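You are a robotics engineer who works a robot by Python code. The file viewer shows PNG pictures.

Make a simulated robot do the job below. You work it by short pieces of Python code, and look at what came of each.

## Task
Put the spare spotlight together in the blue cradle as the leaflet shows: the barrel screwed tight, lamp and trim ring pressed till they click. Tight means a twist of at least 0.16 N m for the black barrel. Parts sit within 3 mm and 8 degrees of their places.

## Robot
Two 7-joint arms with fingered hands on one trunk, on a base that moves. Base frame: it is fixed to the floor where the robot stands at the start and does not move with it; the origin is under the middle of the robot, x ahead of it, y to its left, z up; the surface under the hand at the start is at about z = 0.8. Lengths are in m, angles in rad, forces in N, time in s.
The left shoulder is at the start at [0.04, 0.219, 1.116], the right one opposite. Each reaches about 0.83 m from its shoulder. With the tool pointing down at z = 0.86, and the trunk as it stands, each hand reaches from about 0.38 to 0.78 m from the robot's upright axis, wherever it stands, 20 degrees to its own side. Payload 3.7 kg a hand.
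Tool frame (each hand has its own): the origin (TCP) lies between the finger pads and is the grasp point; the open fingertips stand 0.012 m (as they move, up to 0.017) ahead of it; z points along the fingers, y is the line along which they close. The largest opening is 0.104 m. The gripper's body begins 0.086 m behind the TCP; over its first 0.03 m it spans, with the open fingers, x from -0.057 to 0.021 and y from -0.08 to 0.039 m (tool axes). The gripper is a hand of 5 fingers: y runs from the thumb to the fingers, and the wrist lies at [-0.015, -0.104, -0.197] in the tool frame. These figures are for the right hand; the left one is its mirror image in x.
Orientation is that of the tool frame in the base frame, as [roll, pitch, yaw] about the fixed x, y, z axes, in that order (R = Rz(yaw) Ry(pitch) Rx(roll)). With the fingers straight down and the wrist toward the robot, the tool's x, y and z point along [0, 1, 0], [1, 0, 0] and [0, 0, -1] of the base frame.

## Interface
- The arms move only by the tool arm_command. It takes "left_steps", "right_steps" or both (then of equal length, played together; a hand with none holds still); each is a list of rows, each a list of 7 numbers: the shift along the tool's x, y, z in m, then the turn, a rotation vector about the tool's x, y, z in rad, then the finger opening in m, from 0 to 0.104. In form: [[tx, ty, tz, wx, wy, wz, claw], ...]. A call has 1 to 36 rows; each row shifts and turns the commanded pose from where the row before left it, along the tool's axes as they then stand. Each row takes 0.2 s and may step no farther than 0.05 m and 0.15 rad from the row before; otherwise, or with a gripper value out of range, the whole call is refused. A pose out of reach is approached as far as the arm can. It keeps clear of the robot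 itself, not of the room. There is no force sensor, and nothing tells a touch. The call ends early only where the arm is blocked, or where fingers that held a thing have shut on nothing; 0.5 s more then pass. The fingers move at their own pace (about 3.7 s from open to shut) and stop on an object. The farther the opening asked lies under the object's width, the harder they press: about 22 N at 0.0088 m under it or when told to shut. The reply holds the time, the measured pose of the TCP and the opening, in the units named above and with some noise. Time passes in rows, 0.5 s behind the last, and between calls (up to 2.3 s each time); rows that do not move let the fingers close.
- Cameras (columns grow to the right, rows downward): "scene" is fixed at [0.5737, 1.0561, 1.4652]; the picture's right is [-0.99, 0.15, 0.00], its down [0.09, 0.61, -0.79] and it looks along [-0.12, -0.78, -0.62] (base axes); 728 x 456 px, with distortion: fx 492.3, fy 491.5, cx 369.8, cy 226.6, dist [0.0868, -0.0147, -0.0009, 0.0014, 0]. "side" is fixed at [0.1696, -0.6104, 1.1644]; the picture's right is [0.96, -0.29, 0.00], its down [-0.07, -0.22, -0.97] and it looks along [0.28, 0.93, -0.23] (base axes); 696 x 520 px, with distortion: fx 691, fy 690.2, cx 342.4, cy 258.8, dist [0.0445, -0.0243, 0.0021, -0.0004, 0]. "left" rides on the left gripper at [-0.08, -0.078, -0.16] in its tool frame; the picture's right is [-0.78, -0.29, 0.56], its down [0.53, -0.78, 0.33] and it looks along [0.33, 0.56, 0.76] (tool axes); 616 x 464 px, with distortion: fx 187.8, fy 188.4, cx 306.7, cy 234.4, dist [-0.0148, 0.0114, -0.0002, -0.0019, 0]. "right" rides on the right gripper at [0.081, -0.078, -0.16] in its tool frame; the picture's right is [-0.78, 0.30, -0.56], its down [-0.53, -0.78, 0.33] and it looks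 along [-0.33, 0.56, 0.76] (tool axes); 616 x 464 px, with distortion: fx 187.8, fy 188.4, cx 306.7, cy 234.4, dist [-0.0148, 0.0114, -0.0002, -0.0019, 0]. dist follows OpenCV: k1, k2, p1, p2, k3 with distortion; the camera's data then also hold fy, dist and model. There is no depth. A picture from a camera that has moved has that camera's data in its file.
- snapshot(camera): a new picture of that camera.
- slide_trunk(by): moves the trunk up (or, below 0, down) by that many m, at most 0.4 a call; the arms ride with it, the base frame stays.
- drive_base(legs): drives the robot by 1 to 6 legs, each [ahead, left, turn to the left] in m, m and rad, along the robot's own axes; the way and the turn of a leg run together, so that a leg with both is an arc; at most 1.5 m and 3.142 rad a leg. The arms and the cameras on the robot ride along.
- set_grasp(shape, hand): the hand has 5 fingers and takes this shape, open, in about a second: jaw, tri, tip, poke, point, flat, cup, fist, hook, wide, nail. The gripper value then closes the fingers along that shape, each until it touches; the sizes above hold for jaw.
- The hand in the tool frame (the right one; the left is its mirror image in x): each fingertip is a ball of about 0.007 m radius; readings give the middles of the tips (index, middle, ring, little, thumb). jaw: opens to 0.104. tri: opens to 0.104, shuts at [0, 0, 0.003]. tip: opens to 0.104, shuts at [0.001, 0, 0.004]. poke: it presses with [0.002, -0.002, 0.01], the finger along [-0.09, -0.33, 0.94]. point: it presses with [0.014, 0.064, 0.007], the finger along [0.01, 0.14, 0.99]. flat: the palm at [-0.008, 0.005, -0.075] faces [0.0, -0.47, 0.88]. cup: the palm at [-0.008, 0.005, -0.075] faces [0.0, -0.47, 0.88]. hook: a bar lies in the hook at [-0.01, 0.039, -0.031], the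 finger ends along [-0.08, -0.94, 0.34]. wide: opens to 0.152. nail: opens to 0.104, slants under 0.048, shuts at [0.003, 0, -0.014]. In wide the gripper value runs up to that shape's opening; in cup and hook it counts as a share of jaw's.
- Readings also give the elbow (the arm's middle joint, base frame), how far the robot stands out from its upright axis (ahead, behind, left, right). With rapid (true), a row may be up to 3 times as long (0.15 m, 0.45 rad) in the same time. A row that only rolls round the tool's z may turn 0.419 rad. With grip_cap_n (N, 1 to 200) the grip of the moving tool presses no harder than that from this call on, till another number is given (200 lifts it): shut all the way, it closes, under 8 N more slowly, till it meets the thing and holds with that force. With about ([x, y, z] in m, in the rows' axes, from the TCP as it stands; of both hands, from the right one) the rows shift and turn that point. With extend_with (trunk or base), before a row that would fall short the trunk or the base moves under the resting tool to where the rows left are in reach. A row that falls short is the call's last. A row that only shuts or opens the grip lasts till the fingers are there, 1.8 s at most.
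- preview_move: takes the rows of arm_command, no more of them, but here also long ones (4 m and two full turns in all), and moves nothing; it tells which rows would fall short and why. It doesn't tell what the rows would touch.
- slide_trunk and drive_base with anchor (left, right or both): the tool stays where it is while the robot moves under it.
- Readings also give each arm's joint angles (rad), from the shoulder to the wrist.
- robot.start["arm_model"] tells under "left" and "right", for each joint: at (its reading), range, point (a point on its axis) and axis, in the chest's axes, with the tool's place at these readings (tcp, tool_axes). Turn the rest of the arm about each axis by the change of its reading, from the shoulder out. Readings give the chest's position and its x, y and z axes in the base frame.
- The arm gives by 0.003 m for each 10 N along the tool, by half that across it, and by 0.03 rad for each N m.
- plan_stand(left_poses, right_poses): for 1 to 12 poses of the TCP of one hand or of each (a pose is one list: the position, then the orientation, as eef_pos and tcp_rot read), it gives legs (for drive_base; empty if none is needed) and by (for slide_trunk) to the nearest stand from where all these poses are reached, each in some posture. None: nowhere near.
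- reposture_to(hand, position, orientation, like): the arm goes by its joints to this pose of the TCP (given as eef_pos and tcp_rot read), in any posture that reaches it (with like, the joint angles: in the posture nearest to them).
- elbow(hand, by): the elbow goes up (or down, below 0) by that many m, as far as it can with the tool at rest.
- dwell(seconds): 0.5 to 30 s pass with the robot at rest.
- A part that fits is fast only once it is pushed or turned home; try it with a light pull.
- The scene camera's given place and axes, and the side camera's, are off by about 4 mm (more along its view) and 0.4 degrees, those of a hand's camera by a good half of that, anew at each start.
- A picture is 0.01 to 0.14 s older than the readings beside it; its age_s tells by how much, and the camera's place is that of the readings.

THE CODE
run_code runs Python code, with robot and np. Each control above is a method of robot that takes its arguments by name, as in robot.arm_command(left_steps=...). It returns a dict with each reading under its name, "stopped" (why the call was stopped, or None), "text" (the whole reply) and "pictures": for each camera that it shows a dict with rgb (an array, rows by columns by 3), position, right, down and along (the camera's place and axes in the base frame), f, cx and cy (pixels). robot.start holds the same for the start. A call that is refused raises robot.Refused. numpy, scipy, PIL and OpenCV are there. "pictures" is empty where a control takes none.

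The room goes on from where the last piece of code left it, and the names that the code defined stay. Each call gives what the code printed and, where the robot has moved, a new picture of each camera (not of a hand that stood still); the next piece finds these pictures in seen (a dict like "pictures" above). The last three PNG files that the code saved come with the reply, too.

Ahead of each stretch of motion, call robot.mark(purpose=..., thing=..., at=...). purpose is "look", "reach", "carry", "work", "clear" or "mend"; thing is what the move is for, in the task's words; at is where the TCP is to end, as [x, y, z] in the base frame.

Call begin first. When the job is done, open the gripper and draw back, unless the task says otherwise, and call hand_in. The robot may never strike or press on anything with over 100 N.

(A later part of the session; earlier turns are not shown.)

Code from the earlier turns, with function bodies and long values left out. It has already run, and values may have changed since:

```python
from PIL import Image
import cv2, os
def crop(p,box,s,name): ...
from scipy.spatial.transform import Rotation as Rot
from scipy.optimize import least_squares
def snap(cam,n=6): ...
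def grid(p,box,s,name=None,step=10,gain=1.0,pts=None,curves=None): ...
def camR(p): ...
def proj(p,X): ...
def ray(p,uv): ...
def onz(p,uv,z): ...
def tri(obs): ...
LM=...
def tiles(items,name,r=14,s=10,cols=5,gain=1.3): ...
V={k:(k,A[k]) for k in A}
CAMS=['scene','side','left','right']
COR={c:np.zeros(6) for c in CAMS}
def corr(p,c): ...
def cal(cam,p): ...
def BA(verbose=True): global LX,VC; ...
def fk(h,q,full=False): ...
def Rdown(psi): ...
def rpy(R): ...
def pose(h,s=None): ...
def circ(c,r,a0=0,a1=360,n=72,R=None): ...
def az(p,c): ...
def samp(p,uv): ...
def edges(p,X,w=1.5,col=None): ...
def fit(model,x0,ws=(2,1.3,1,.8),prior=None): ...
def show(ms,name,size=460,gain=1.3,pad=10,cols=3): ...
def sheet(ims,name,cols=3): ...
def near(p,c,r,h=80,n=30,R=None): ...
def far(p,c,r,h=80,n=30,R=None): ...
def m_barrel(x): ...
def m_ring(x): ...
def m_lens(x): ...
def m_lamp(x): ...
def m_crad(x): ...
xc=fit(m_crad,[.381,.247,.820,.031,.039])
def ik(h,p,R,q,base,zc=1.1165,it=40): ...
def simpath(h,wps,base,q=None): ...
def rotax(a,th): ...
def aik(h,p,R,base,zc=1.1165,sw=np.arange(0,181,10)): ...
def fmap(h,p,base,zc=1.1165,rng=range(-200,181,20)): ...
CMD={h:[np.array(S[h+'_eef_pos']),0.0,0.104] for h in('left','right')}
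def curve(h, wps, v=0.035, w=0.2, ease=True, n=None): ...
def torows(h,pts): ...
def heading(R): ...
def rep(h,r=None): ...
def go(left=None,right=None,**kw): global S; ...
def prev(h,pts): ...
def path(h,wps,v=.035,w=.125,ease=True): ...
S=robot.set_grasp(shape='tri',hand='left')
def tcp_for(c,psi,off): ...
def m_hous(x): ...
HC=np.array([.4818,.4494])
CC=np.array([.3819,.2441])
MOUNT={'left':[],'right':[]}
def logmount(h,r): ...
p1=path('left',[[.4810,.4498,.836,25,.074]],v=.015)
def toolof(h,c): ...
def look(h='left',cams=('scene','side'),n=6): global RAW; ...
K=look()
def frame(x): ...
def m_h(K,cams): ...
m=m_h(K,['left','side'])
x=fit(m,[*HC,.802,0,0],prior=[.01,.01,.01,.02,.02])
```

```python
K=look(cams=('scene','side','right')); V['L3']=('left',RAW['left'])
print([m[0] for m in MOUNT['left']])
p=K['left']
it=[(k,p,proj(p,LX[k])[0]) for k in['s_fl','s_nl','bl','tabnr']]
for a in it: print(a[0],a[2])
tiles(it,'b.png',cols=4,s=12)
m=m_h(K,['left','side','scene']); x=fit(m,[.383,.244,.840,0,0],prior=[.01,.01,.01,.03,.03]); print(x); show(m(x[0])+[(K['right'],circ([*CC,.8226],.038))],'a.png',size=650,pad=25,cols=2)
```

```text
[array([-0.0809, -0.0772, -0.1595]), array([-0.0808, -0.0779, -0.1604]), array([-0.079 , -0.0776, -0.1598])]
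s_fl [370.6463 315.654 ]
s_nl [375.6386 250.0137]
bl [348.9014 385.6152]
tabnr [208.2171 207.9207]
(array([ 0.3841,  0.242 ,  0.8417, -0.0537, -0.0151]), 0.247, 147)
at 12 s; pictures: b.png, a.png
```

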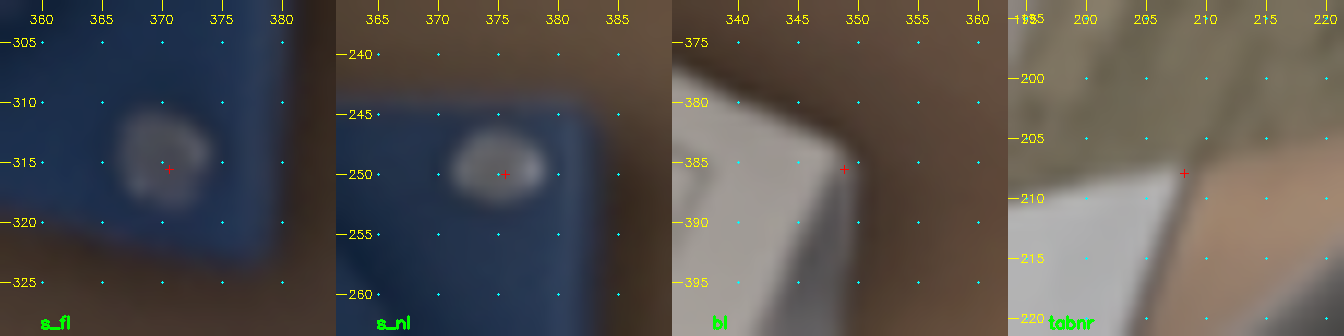

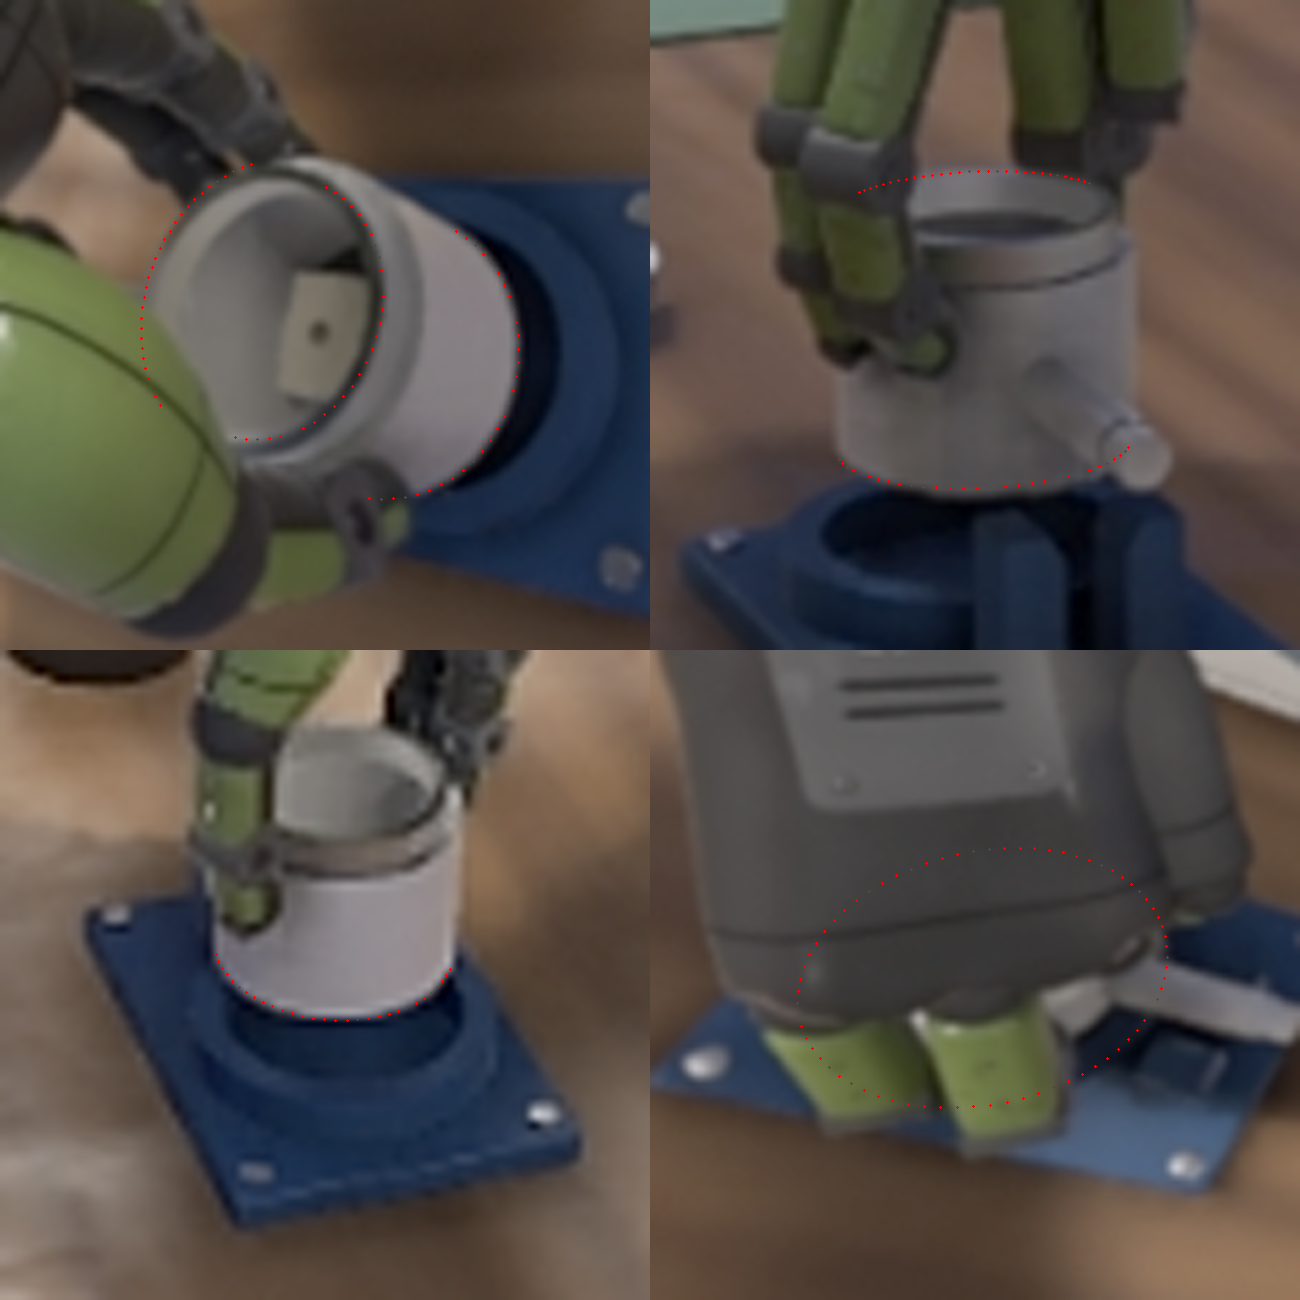

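```python
for k,uv in {'s_fl':(370.0,314.8),'s_nl':(374.9,249.4),'bl':(348.9,384.0),'tabnr':(208.0,206.8)}.items(): LM[k]['L3']=uv
for k in ('h1','h2'): LM.pop(k)
BA(False); print({k:LX[k] for k in LX if k[:2]=='s_'})
sc,sd,L0,R0,L1=[VC[k] for k in CAMS+['L1']]
K={c:cal(c,RAW[c]) for c in RAW}; K['left']=VC['L3']
xc=fit(m_crad,xc[0]); print(xc); CC=xc[0][:2]
def m(x):
    R=frame(x); b=x[:3]; t=b+R[:,2]*.0485; o=[]
    p=K['left']; o+=[(p,near(p,b,x[5],75,R=R),(-1,-1,-1)),(p,near(p,t,.0228,80,R=R))]
    p=K['scene']; o+=[(p,near(p,b,x[5],80,R=R),(-1,-1,-1))]
    a=az(p,b); o+=[(p,np.array([b+R@[x[5]*np.cos(np.radians(a+88)),x[5]*np.sin(np.radians(a+88)),z] for z in np.linspace(.003,.022,10)]))]
    p=K['side']; a=az(p,b); o+=[(p,circ(b,x[5],a-80,a+40,30,R=R),(-1,-1,-1)),(p,circ(t,.0265,a+120,a+200,20,R=R))]
    o+=[(p,np.array([b+R@[x[5]*np.cos(np.radians(a+88)),x[5]*np.sin(np.radians(a+88)),z] for z in np.linspace(.008,.036,10)]))]
    return o
x=fit(m,[.384,.243,.841,0,0,.0292],prior=[.01,.01,.01,.03,.03,.001]); print(x)
ims=show(m(x[0]),None,size=460,pad=12)
ims+=[cv2.resize(grid(V[v][1],(275,230,360,315),6,step=10),(460,460)) for v in('L2','L3')]
ims+=[cv2.resize(grid(K['side'],(310,325,355,370),10,step=5,gain=1.6),(460,460))]
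sheet(ims,'a.png')
for a in(-84,-81.7,-79):
    t=x[0][:3]+[.076*np.cos(np.radians(a)),.076*np.sin(np.radians(a)),.022]; print(a,proj(K['side'],t))
print(toolof('left',RAW['left'])[0])
```

```text
scene [-0.0015  0.003   0.0071  0.0031  0.0047 -0.0056]
side [-0.0004 -0.0026 -0.0002  0.0014  0.0046 -0.0025]
left [-0.0004 -0.001   0.0009  0.0029  0.0019 -0.0004]
right [ 0.0003  0.0006  0.0006  0.0029 -0.0043 -0.0014]
{'s_fl': array([0.4117, 0.2907, 0.8122]), 's_fr': array([0.4277, 0.1829, 0.8119]), 's_nr': array([0.3539, 0.1723, 0.8118]), 's_nl': array([0.3382, 0.28  , 0.8119])}
(array([0.3815, 0.2439, 0.8228, 0.0299, 0.038 ]), 0.105, 363)
(array([ 0.3842,  0.2425,  0.8414, -0.0085,  0.0105,  0.0296]), 0.183, 164)
-84 [[338.348  343.8371]]
-81.7 [[340.608  343.4801]]
-79 [[343.2    343.0222]]
[0.3852 0.2431 0.8766]
at 12 s; pictures: a.png
```

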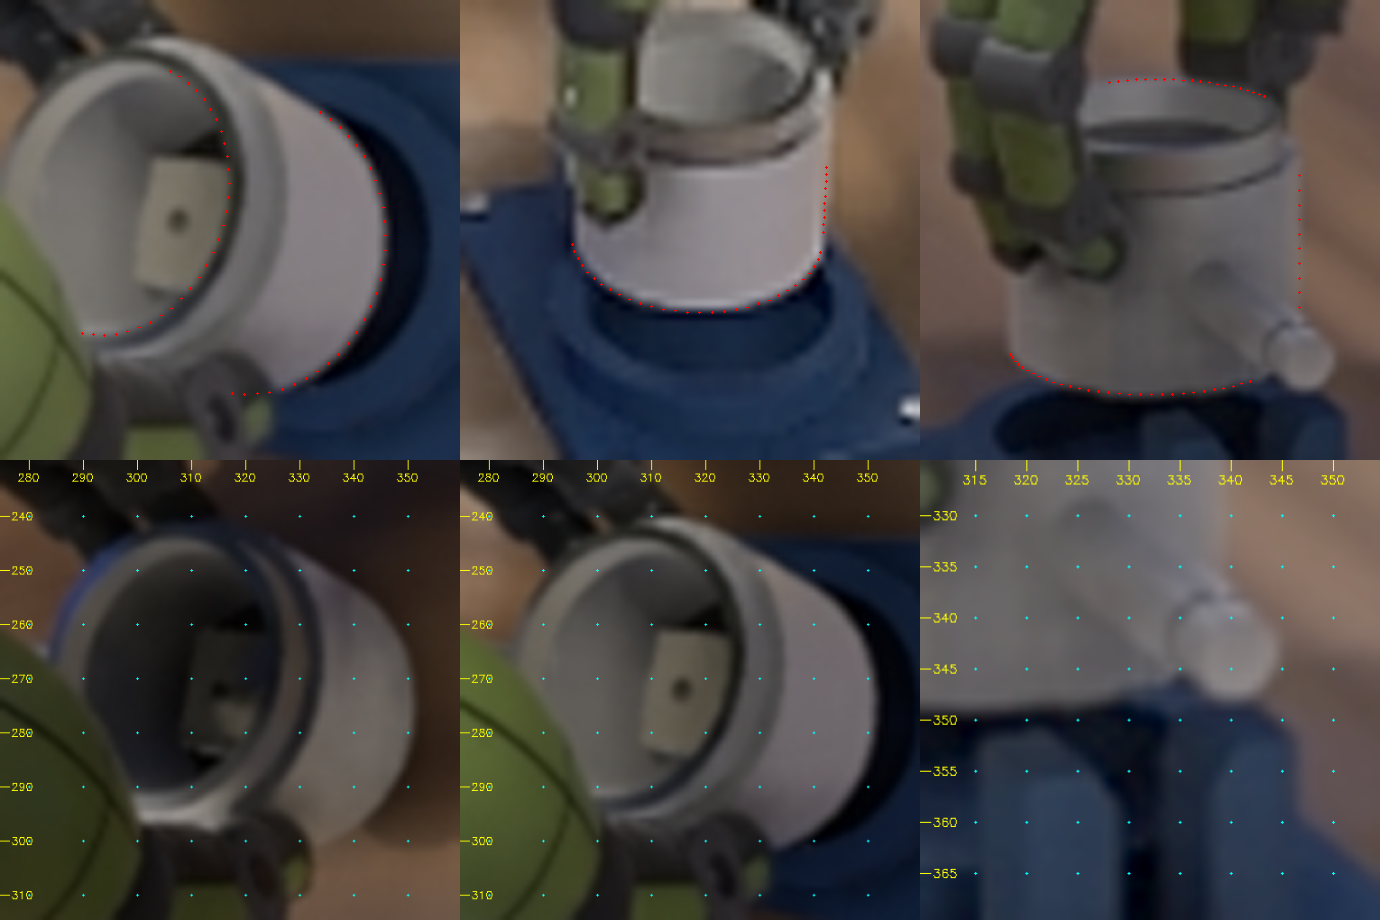

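```python
go(left=path('left',[[.3822,.2448,.8612,-138.1,.045]],v=.005))
K=look(); x=fit(m,[.382,.244,.827,0,0,.0296],prior=[.01,.01,.01,.02,.02,.0003]); print(x,toolof('left',RAW['left'])[0])
show(m(x[0]),'a.png',pad=20)
```

```text
left t 13.5 pos [0.3809 0.2433 0.8632] err mm [-1.3 -1.5  2. ] psi -138.2 (-138.1) z [ 0.0007 -0.0047 -1.    ] w 0.0502 stop None
  tips [[-0.0092, 0.0326, 0.0041], [0.0094, 0.0329, 0.0035], [0.0252, -0.0045, -0.0656], [0.037, -0.0044, -0.0697], [0.0001, -0.0337, 0.0025]] 
  q [-1.171, 2.286, 0.81, 1.676, 2.47, -1.302, -1.993] elbow [0.2486, 0.4473, 1.1884] chest [0.002, 0.0019, 1.1152]
["left joints allow a turn about the tool's z of: [0.873, -1.745]"]
(array([ 0.3828,  0.2443,  0.8279, -0.0128,  0.0064,  0.0297]), 0.159, 144) [0.383  0.2447 0.8633]
at 14 s; pictures: scene, left, side, a.png
```

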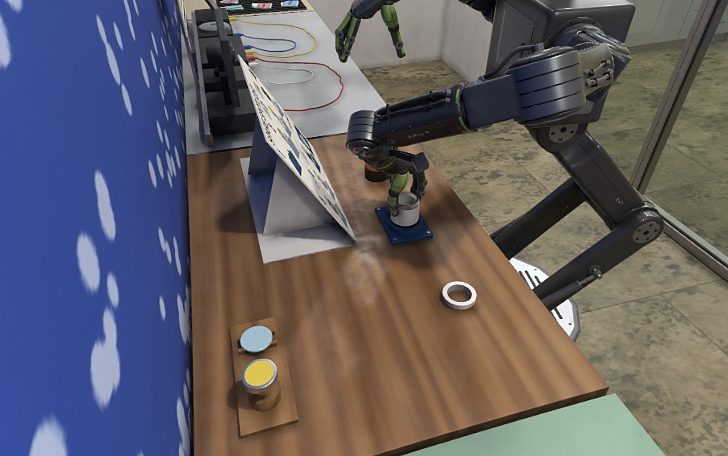

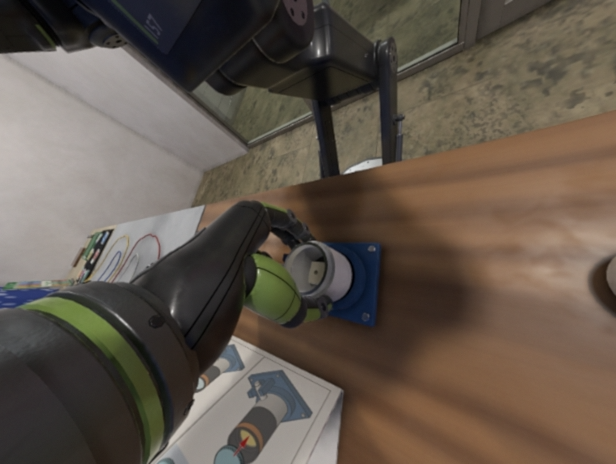

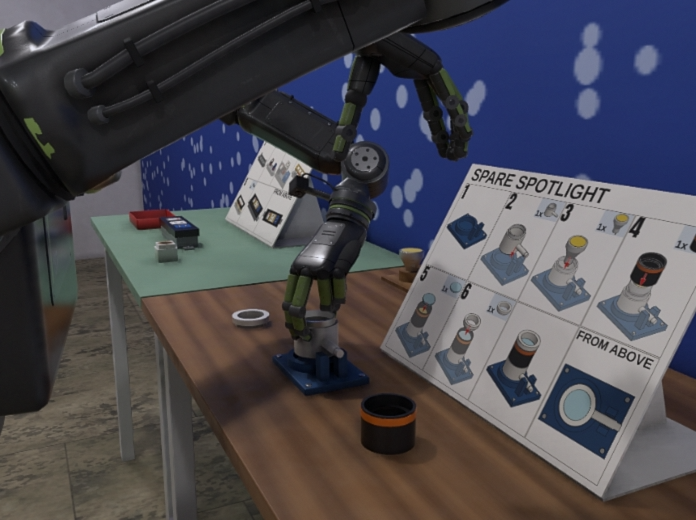

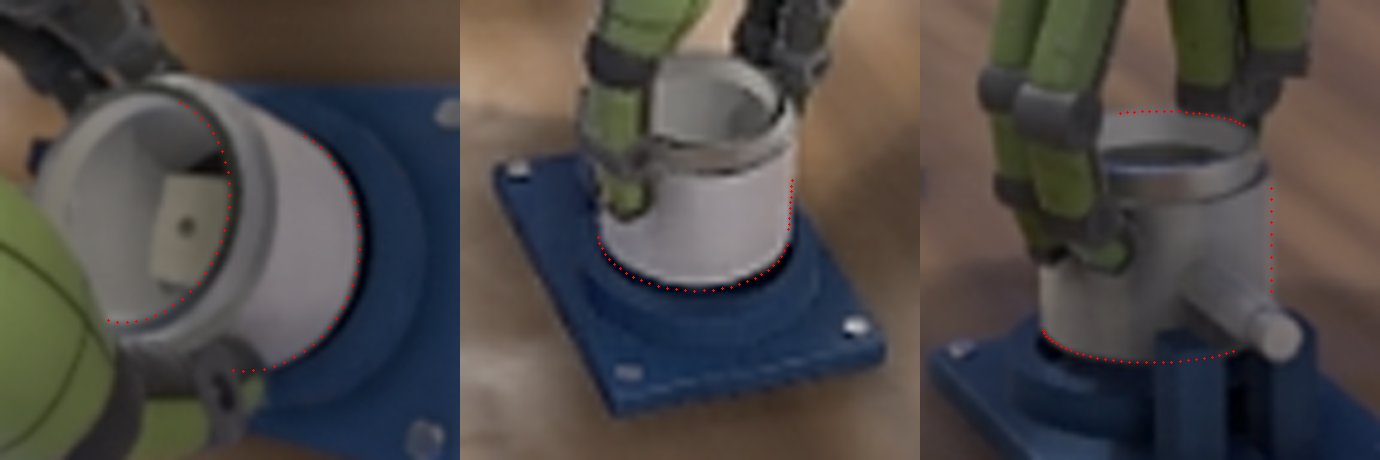

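```python
go(left=path('left',[[.3812,.2444,.858,-138.1,.045],[.3812,.2444,.851,-138.1,.045]],v=.003))
K=look(); x=fit(m,[.3815,.244,.818,0,0,.0296],prior=[.01,.01,.01,.02,.02,.0003]); print(x,toolof('left',RAW['left'])[0])
show(m(x[0]),'a.png',pad=20)
```

```text
left t 14.9 pos [0.3802 0.2433 0.8531] err mm [-1.  -1.1  2.1] psi -138.2 (-138.1) z [ 0.0007 -0.0047 -1.    ] w 0.05 stop None
  tips [[-0.0092, 0.0326, 0.0041], [0.0094, 0.0329, 0.0035], [0.0252, -0.0045, -0.0656], [0.037, -0.0044, -0.0697], [0.0001, -0.0337, 0.0025]] 
  q [-1.162, 2.313, 0.752, 1.674, 2.496, -1.26, -2.028] elbow [0.2492, 0.4448, 1.1956] chest [0.0021, 0.002, 1.1155]
["left joints allow a turn about the tool's z of: [0.698, -1.745]"]
(array([ 0.3808,  0.2412,  0.8181, -0.0578,  0.0045,  0.0297]), 0.288, 122) [0.3812 0.2425 0.8534]
at 15 s; pictures: scene, left, side, a.png
```

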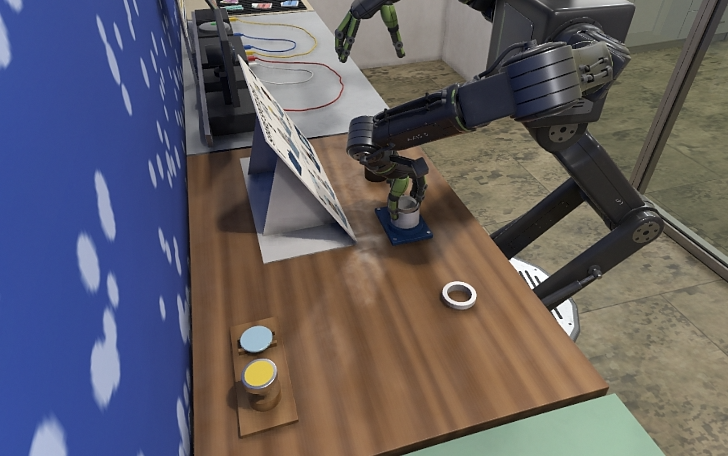

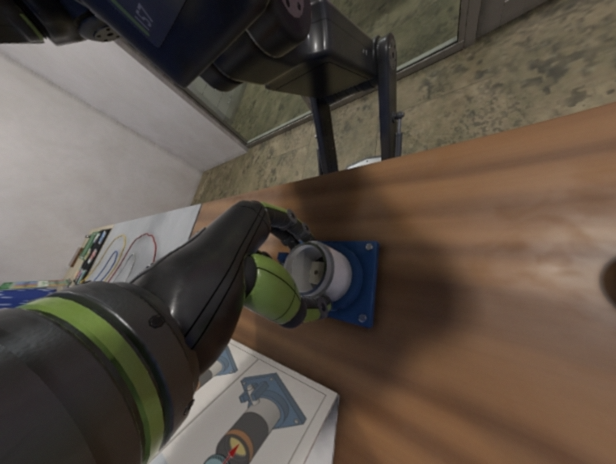

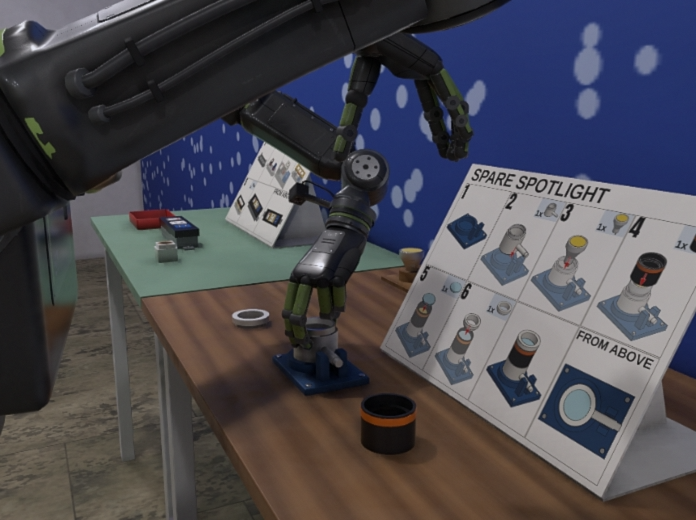

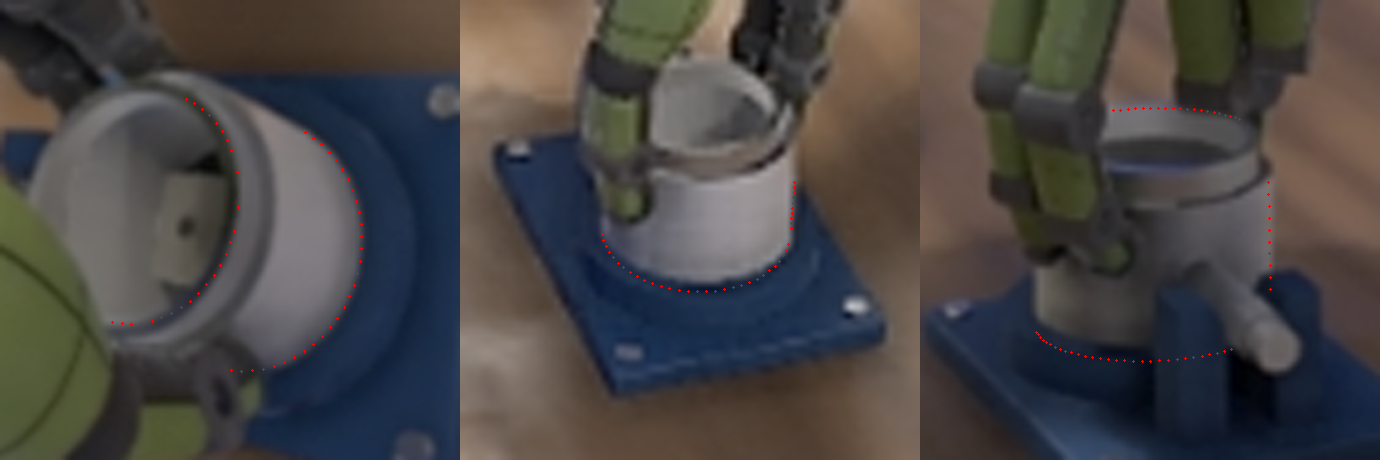

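```python
go(left=path('left',[[.3814,.2446,.8425,-138.1,.045]],v=.003))
K=look(); print(toolof('left',RAW['left'])[0])
show([(K[c],circ([*CC,.860],.0265)) for c in('left','scene','side')],'a.png',pad=25)
```

```text
left t 16.1 pos [0.3813 0.2446 0.8473] err mm [-0.1  0.   4.8] psi -138.3 (-138.1) z [ 0.0035 -0.0049 -1.    ] w 0.0501 stop None
  tips [[-0.0092, 0.0326, 0.0041], [0.0091, 0.0319, 0.0034], [0.0252, -0.0045, -0.0656], [0.037, -0.0044, -0.0697], [0.0001, -0.0337, 0.0025]] 
  q [-1.152, 2.334, 0.712, 1.667, 2.52, -1.236, -2.059] elbow [0.254, 0.4411, 1.1969] chest [0.0024, 0.0017, 1.1147]
["left joints allow a turn about the tool's z of: [0.698, -1.92]"]
[0.3811 0.2429 0.8466]
at 16 s; pictures: scene, left, side, a.png
```

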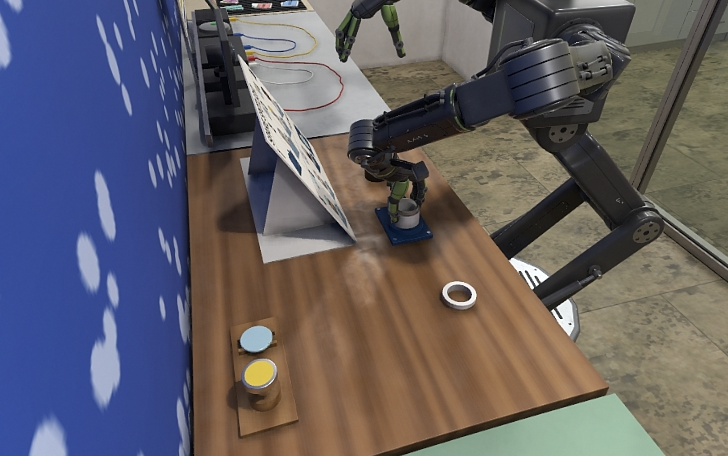

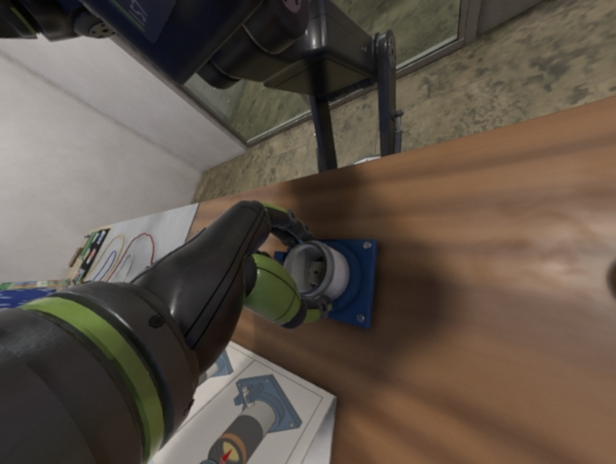

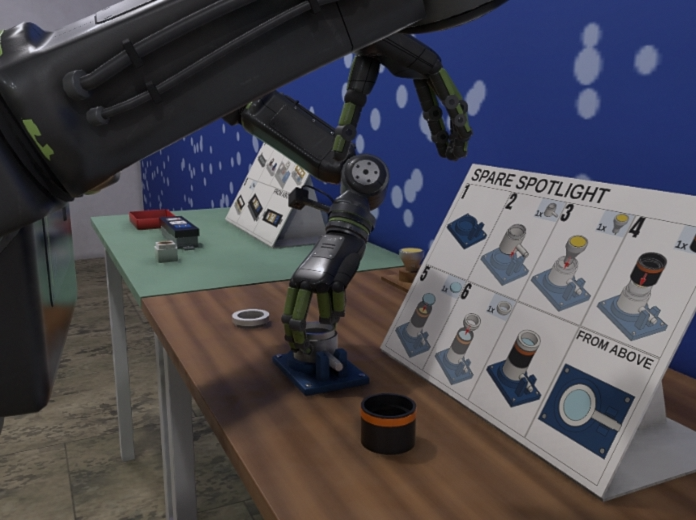

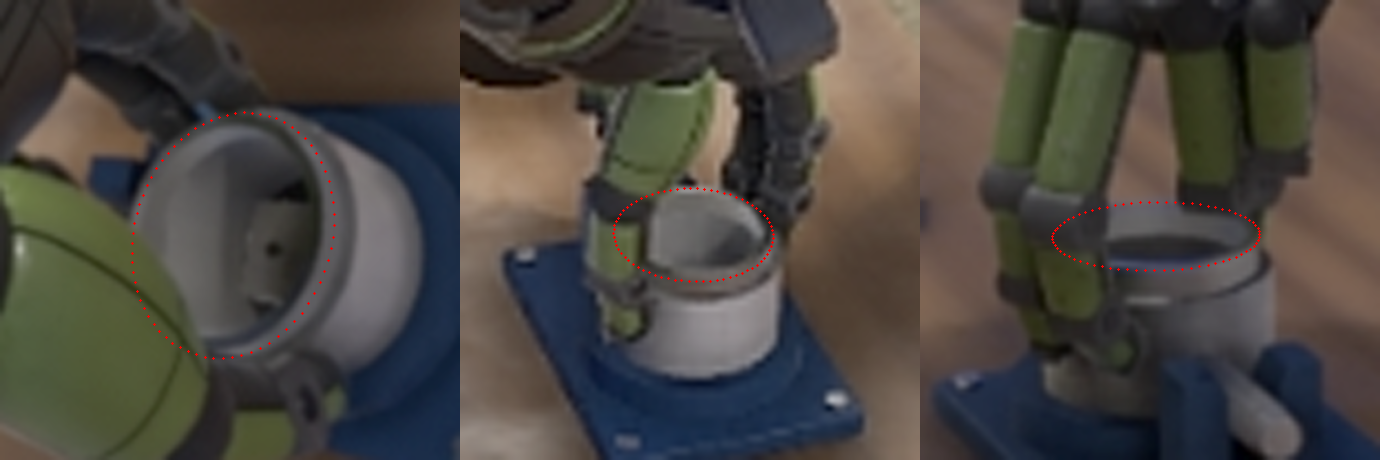

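```python
robot.mark(purpose='clear',thing='spotlight housing',at=[.45,.38,.97])
CMD['left'][2]=.072
p0=np.array([[.3814,.2446,.8425,-138.1,.072]])
p1=path('left',[[.3814,.2456,.89,-136,.072],[.40,.30,.95,-85,.072],[.45,.38,.97,-25,.072]])
go(left=np.vstack([p0,p1]))
```

```text
left t 21.1 pos [0.4488 0.3802 0.971 ] err mm [-1.2  0.2  1. ] psi -25.1 (-25.0) z [-0.004  -0.0048 -1.    ] w 0.0723 stop None
  tips [[-0.009, 0.0431, 0.0032], [0.0079, 0.042, 0.0041], [0.0254, -0.0069, -0.0563], [0.0371, -0.0081, -0.0622], [-0.0004, -0.044, 0.0027]] 
  q [-0.194, 2.023, 0.028, 1.887, 2.086, -0.639, -0.209] elbow [0.0857, 0.5037, 1.248] chest [0.002, 0.0018, 1.1153]
["left joints allow a turn about the tool's z of: [2.793, -0.349]"]
at 21 s; pictures: scene, left, side
```

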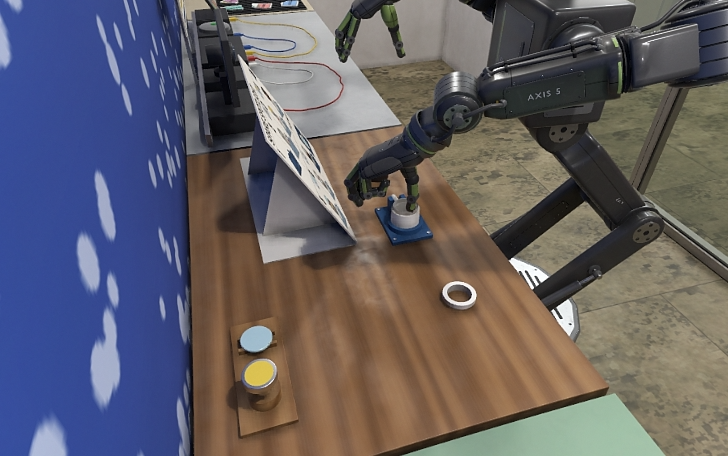

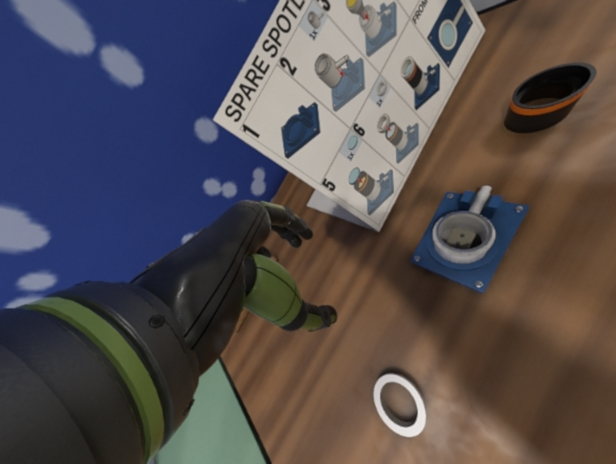

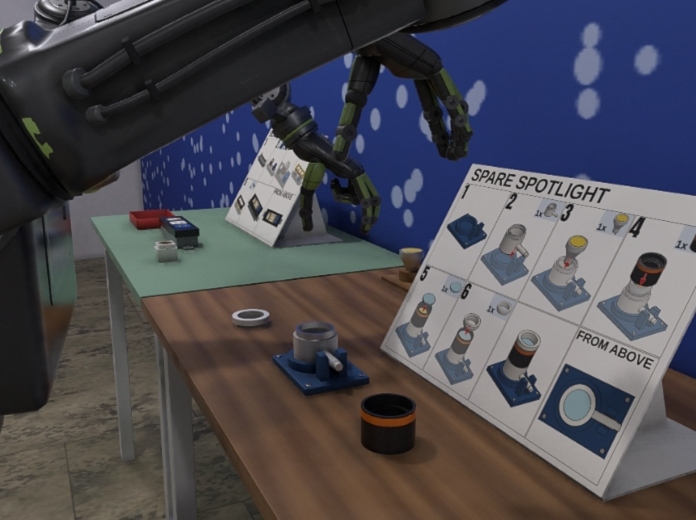

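```python
K=look(cams=('scene','side','right'),n=8); V['L4']=('left',RAW['left']); RAW4=RAW
p=K['left']
it=[(k,p,proj(p,LX[k])[0]) for k in['s_fl','s_nl','s_fr','s_nr','bl','br','tl','foot']]
for a in it: print(a[0],a[2])
tiles(it,'a.png',cols=4,s=12)
xx=fit(lambda x:[(p,circ([x[0],x[1],.815],x[2],n=40),(-1,-1,-1)),(p,circ([x[0],x[1],.815],x[3],n=40),(1,1,1))],[.3275,.4625,.03,.0215]); print(xx)
LM['ring']['L4']=tuple(proj(p,[*xx[0][:2],.815])[0])
sheet([cv2.resize(grid(p,(415,175,515,275),8,gain=1.3),(750,750)),cv2.resize(grid(K['right'],(60,220,180,340),7,gain=1.3),(750,750))],'b.png')
u=LX['br']-LX['bl']; v=LX['bl']-LX['tl']; W=1400;H=int(W*np.linalg.norm(v)/np.linalg.norm(u))
gx,gy=np.meshgrid(np.linspace(0,1,W),np.linspace(0,1,H)); pts=LX['tl']+gx[...,None]*u+gy[...,None]*v
uv=proj(p,pts.reshape(-1,3)).reshape(H,W,2).astype(np.float32)
Image.fromarray(np.clip(cv2.remap(p['rgb'],uv[...,0],uv[...,1],cv2.INTER_LANCZOS4)*1.3,0,255).astype(np.uint8)).save('c.png')
```

```text
s_fl [417.787  257.9965]
s_nl [480.1632 284.1472]
s_fr [451.0612 195.2991]
s_nr [520.543  208.5112]
bl [379.8178 231.4595]
br [488.3039  27.3092]
tl [212.7679 118.8474]
foot [306.2408 205.2411]
(array([0.3289, 0.4625, 0.03  , 0.0216]), 0.095, 80)
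at 21 s; pictures: a.png, b.png, c.png
```

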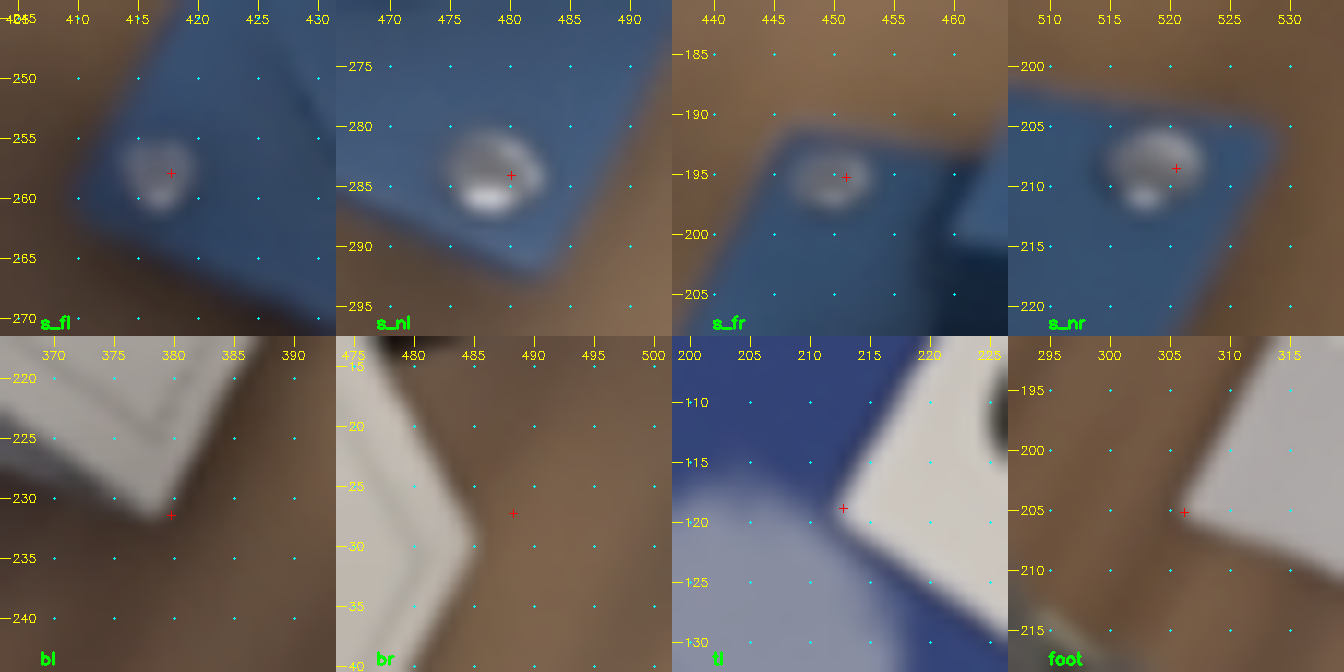

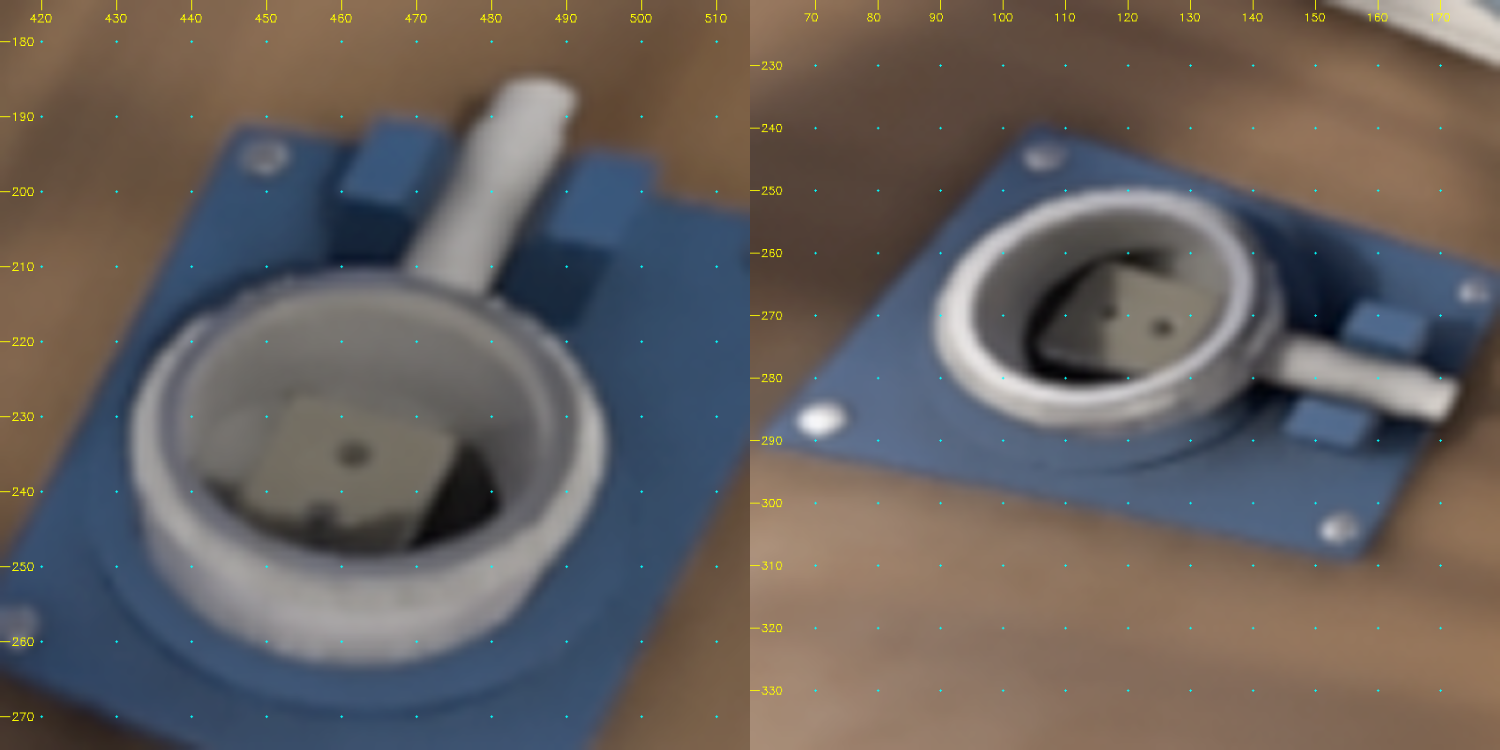

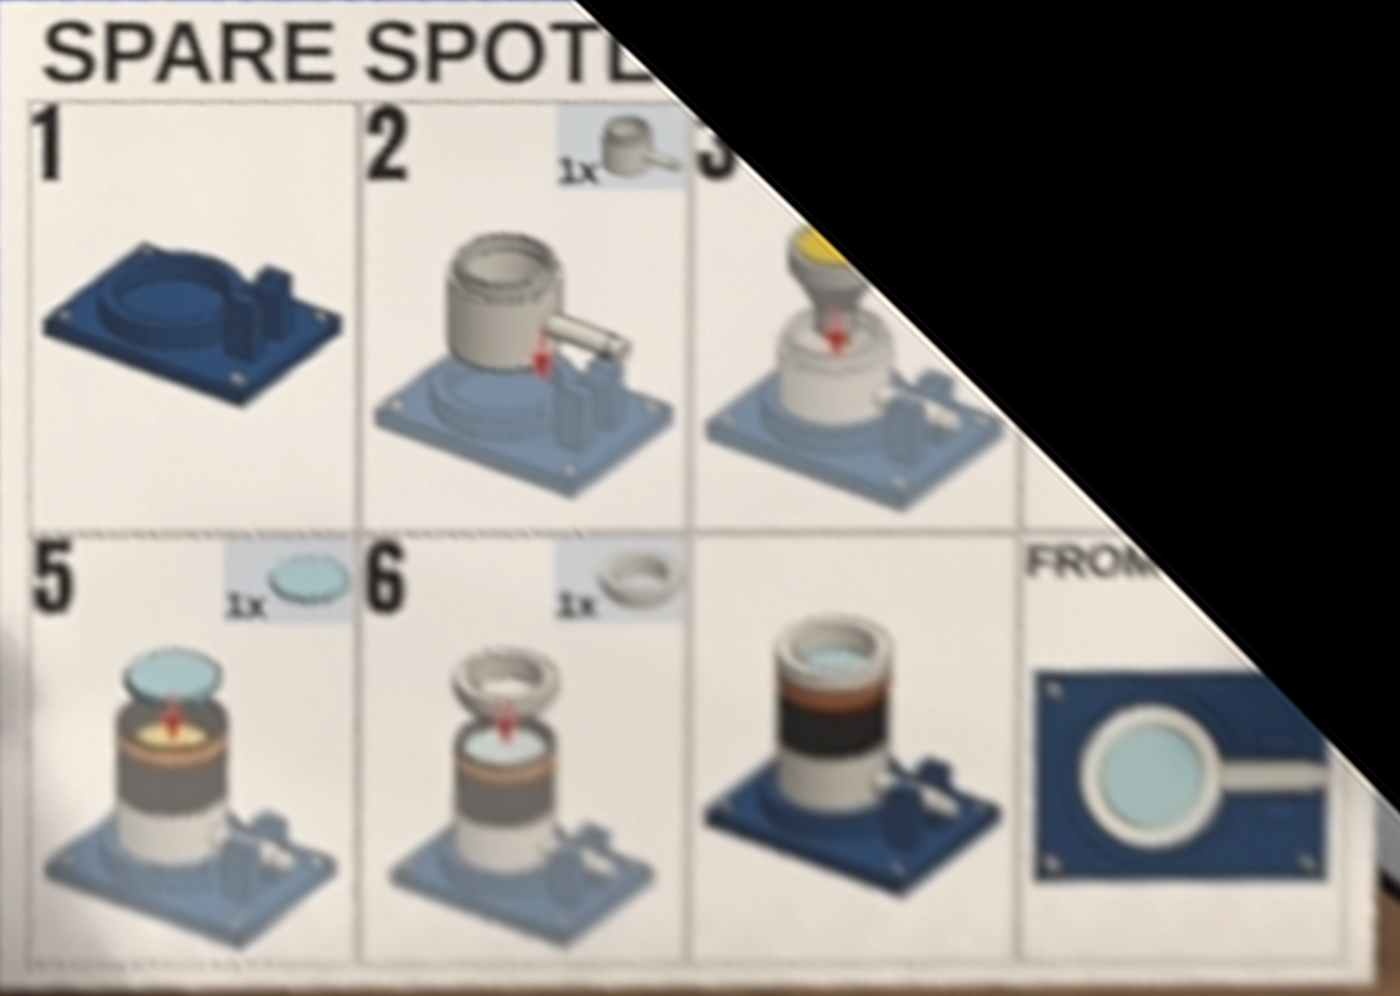

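```python
for k,uv in {'s_fl':(416.7,258.1),'s_nl':(478.6,283.8),'s_fr':(449.6,195.4),'s_nr':(518.7,208.5),'bl':(379.0,232.0),'br':(485.6,29.0),'tl':(212.0,119.8),'foot':(305.6,205.8)}.items(): LM[k]['L4']=uv
V['R4']=('right',RAW4['right'])
for k,uv in {'s_fl':(106.8,244.6),'s_nl':(71.0,286.6),'s_fr':(175.5,266.1),'s_nr':(153.8,304.2)}.items(): LM[k]['R4']=uv
LM['h1']={'L4':(461.5,235.0),'R4':(125.5,272.0)}; LM['h2']={'L4':(457.3,243.5),'R4':(116.9,269.4)}
import inspect
def BA(verbose=True):
    global LX,VC
    names=list(LM); hv=[v for v in V if V[v][0] in('left','right')]
    X0=[tri([(cal(*V[v]),uv) for v,uv in LM[n].items()])[0] for n in names]
    x0=np.r_[np.concatenate([COR[c] for c in CAMS]),np.zeros(6*len(hv)),np.ravel(X0)]
    def unpack(x):
        cs={c:x[6*i:6*i+6] for i,c in enumerate(CAMS)}; dv={v:x[24+6*i:30+6*i] for i,v in enumerate(hv)}
        return cs,dv,x[24+6*len(hv):].reshape(-1,3)
    def res(x):
        cs,dv,Xs=unpack(x); r=[]
        Q={v:corr(V[v][1],cs[V[v][0]]+dv.get(v,0)) for v in V}
        for v in V:
            ii=[i for i,n in enumerate(names) if v in LM[n]]
            if ii: r.append(((proj(Q[v],Xs[ii])-np.array([LM[names[i]][v] for i in ii]))/0.3).ravel())
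        for c in CAMS:
            k=1 if c in('scene','side') else .55
            r.append(cs[c]/(k*np.array([.003,.003,.006,.005,.005,.005])))
        for v in hv: r.append(dv[v]/np.array([.0007]*3+[.002]*3))
        zs=np.array([Xs[names.index(n)][2] for n in['s_fl','s_fr','s_nr','s_nl']]); r.append((zs-zs.mean())/.0003)
        return np.concatenate(r)
    s=least_squares(res,x0,loss='soft_l1',f_scale=2,x_scale=.001)
    cs,dv,Xs=unpack(s.x); COR.update(cs); LX=dict(zip(names,Xs))
    VC={v:corr(V[v][1],cs[V[v][0]]+dv.get(v,0)) for v in V}
    for c in CAMS: print(c,COR[c])
    if verbose:
        for n in names: print(n,LX[n],round(max(np.linalg.norm(proj(VC[v],LX[n])[0]-uv) for v,uv in LM[n].items()),1))
BA()
sc,sd,L0,R0,L1=[VC[k] for k in CAMS+['L1']]
xc=fit(m_crad,xc[0]); print(xc); CC=xc[0][:2]
SO=(LX['h1']+LX['h2'])/2; print('socket',SO,np.degrees(np.arctan2(*(LX['h1']-LX['h2'])[1::-1])))
robot.mark(purpose='reach',thing='lamp',at=[.67,.614,.868])
S=robot.drive_base(legs=[[.04,.25,-.08]],anchor='right'); print(S['text'])
```

```text
scene [-0.0016  0.0031  0.0071  0.0033  0.0047 -0.0052]
side [ 0.0001 -0.0025 -0.0001  0.0015  0.0049 -0.0032]
left [-0.0001 -0.0013  0.0008  0.0035  0.0017 -0.0011]
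right [ 0.0006  0.0005  0.0013  0.002  -0.0041 -0.0008]
s_fl [0.4118 0.2909 0.8118] 0.3
s_fr [0.4278 0.183  0.8117] 0.3
s_nr [0.354  0.1723 0.8116] 0.3
s_nl [0.3383 0.2801 0.8117] 0.3
lens [0.683  0.5146 0.8226] 0.3
ring [0.328 0.462 0.815] 0.7
barrel [0.4075 0.0295 0.8418] 0.4
hous [0.4817 0.4485 0.8495] 0.7
lamp [0.6697 0.6145 0.8673] 0.4
tl [0.6369 0.3077 1.0656] 0.4
bl [0.4875 0.283  0.8054] 0.9
br [ 0.5545 -0.1341  0.8068] 0.3
tr [ 0.7009 -0.1071  1.068 ] 0.3
tabnl [0.1595 0.6669 0.7995] 0.2
tabnr [ 0.2887 -0.234   0.8005] 0.3
foot [0.6779 0.3146 0.8049] 0.4
tray_nr [0.6521 0.4597 0.8079] 1.0
tray_nl [0.6219 0.6558 0.8068] 0.1
h1 [0.3826 0.2372 0.8278] 0.1
h2 [0.3809 0.2492 0.8262] 0.3
(array([0.3816, 0.2441, 0.8226, 0.0299, 0.038 ]), 0.104, 363)
socket [0.3817 0.2432 0.827 ] -82.17682339898961
time_s: 26.7
left_eef_pos: [0.526, 0.5902, 0.9716]
left_tcp_rot: [-3.139, 0.004, 1.056]
left_gripper_width: 0.0723
left_shape: tri
left_fingertips: [[-0.009, 0.0431, 0.0032], [0.0079, 0.042, 0.0041], [0.0254, -0.0069, -0.0563], [0.0371, -0.0081, -0.0622], [-0.0004, -0.044, 0.0027]]
left_joint angles: [-0.195, 2.019, 0.03, 1.881, 2.089, -0.641, -0.216]
left_elbow: [0.1711, 0.7433, 1.2472]
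right_eef_pos: [0.4209, 0.0612, 1.1084]
right_tcp_rot: [-3.141, -0.003, 1.573]
right_gripper_width: 0.1037
right_shape: jaw
right_fingertips: [[0.0063, 0.0578, 0.0031], [-0.0117, 0.059, 0.004], [-0.0278, 0.0589, 0.0007], [-0.0429, 0.0566, -0.0185], [-0.0005, -0.0591, 0.002]]
right_joint angles: [1.925, 0.876, -1.21, 2.213, -1.625, 1.742, -1.906]
right_elbow: [0.2537, -0.2208, 1.1992]
trunk travel left (down, up): [-0.354, 0.118]
robot x, y, heading: [0.0477, 0.2477, -0.078]
stands out: [0.522, 0.372, 0.578, 0.521]
chest position: [0.0501, 0.2477, 1.1159]
chest axes: [[0.997, -0.0768, -0.0008], [0.0768, 0.997, -0.0007], [0.0008, 0.0006, 1.0]]
at 27 s; pictures: scene, left, side
```

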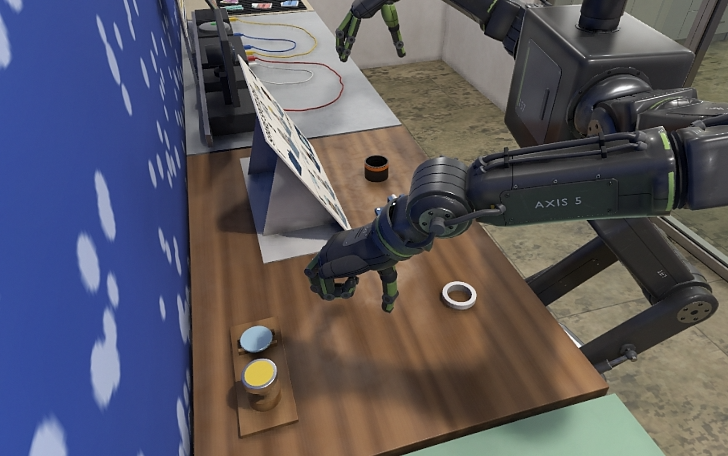

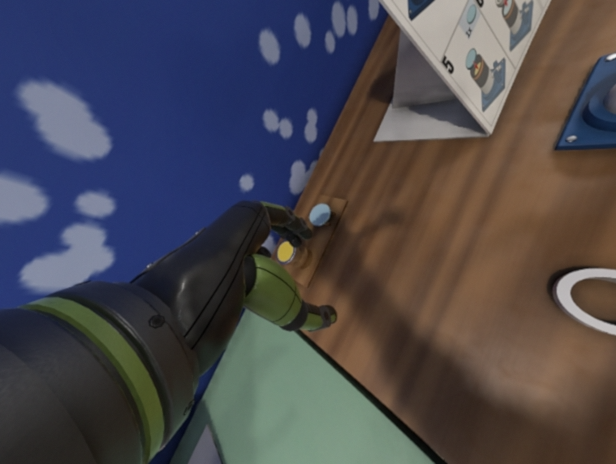

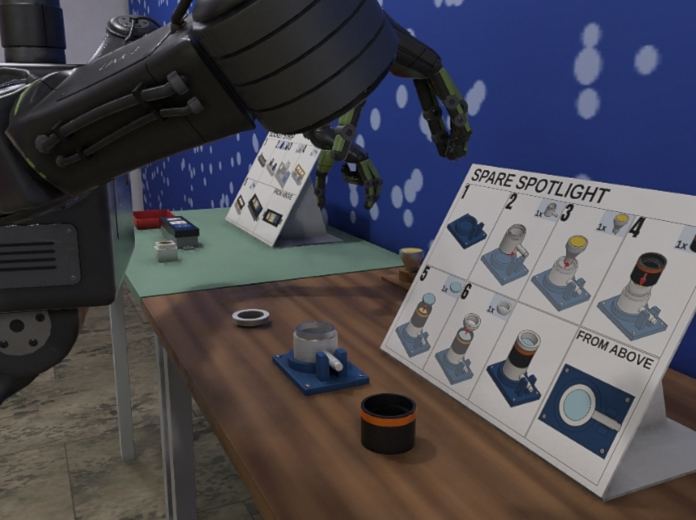

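```python
base=[.050,.2477,-.0769]
CMD['left']=[np.array([.5257,.5902,.970]),-29.4,.072]
V['L5']=('left',snap('left',6))
go(left=path('left',[[.645,.611,.93,-34,.072],[.6697,.6145,.892,-35,.072]],v=.03))
K=look(); V['L6']=('left',RAW['left']); p=K['left']
print(toolof('left',RAW['left'])[0])
def m_lamp(ps): return lambda x:[(p,circ(x[:3],x[3],n=40),(-1,-1,2)) for p in ps]
xp=fit(m_lamp([p,cal(*V['L5']),L1,sc,sd]),[.6697,.6145,.8673,.02]); print(xp)
xp1=fit(m_lamp([p]),xp[0],prior=[1,1,.00001,1]); print(xp1)
grid(p,(280,190,400,320),9,'a.png',gain=1.4,curves=[proj(p,circ(xp[0][:3],.02)),proj(p,circ(LX['lens'],.0255))])
```

```text
left t 28.7 pos [0.67   0.6144 0.8938] err mm [ 0.3 -0.1  1.8] psi -34.9 (-35.0) z [-0.0078 -0.0031 -1.    ] w 0.0723 stop None
  tips [[-0.009, 0.0431, 0.0032], [0.0079, 0.042, 0.0041], [0.0254, -0.0069, -0.0563], [0.0371, -0.0081, -0.0622], [-0.0004, -0.044, 0.0027]] 
  q [-1.159, 2.213, 0.707, 1.127, 2.525, -0.714, -0.81] elbow [0.3152, 0.6924, 1.1857] chest [0.0525, 0.2467, 1.1161]
["left joints allow a turn about the tool's z of: [0.175, -0.524]"]
[0.671  0.6147 0.8937]
(array([0.6702, 0.6148, 0.8679, 0.0197]), 0.302, 200)
(array([0.6706, 0.6148, 0.8679, 0.0199]), 0.1, 44)
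at 29 s; pictures: scene, left, side, a.png
```

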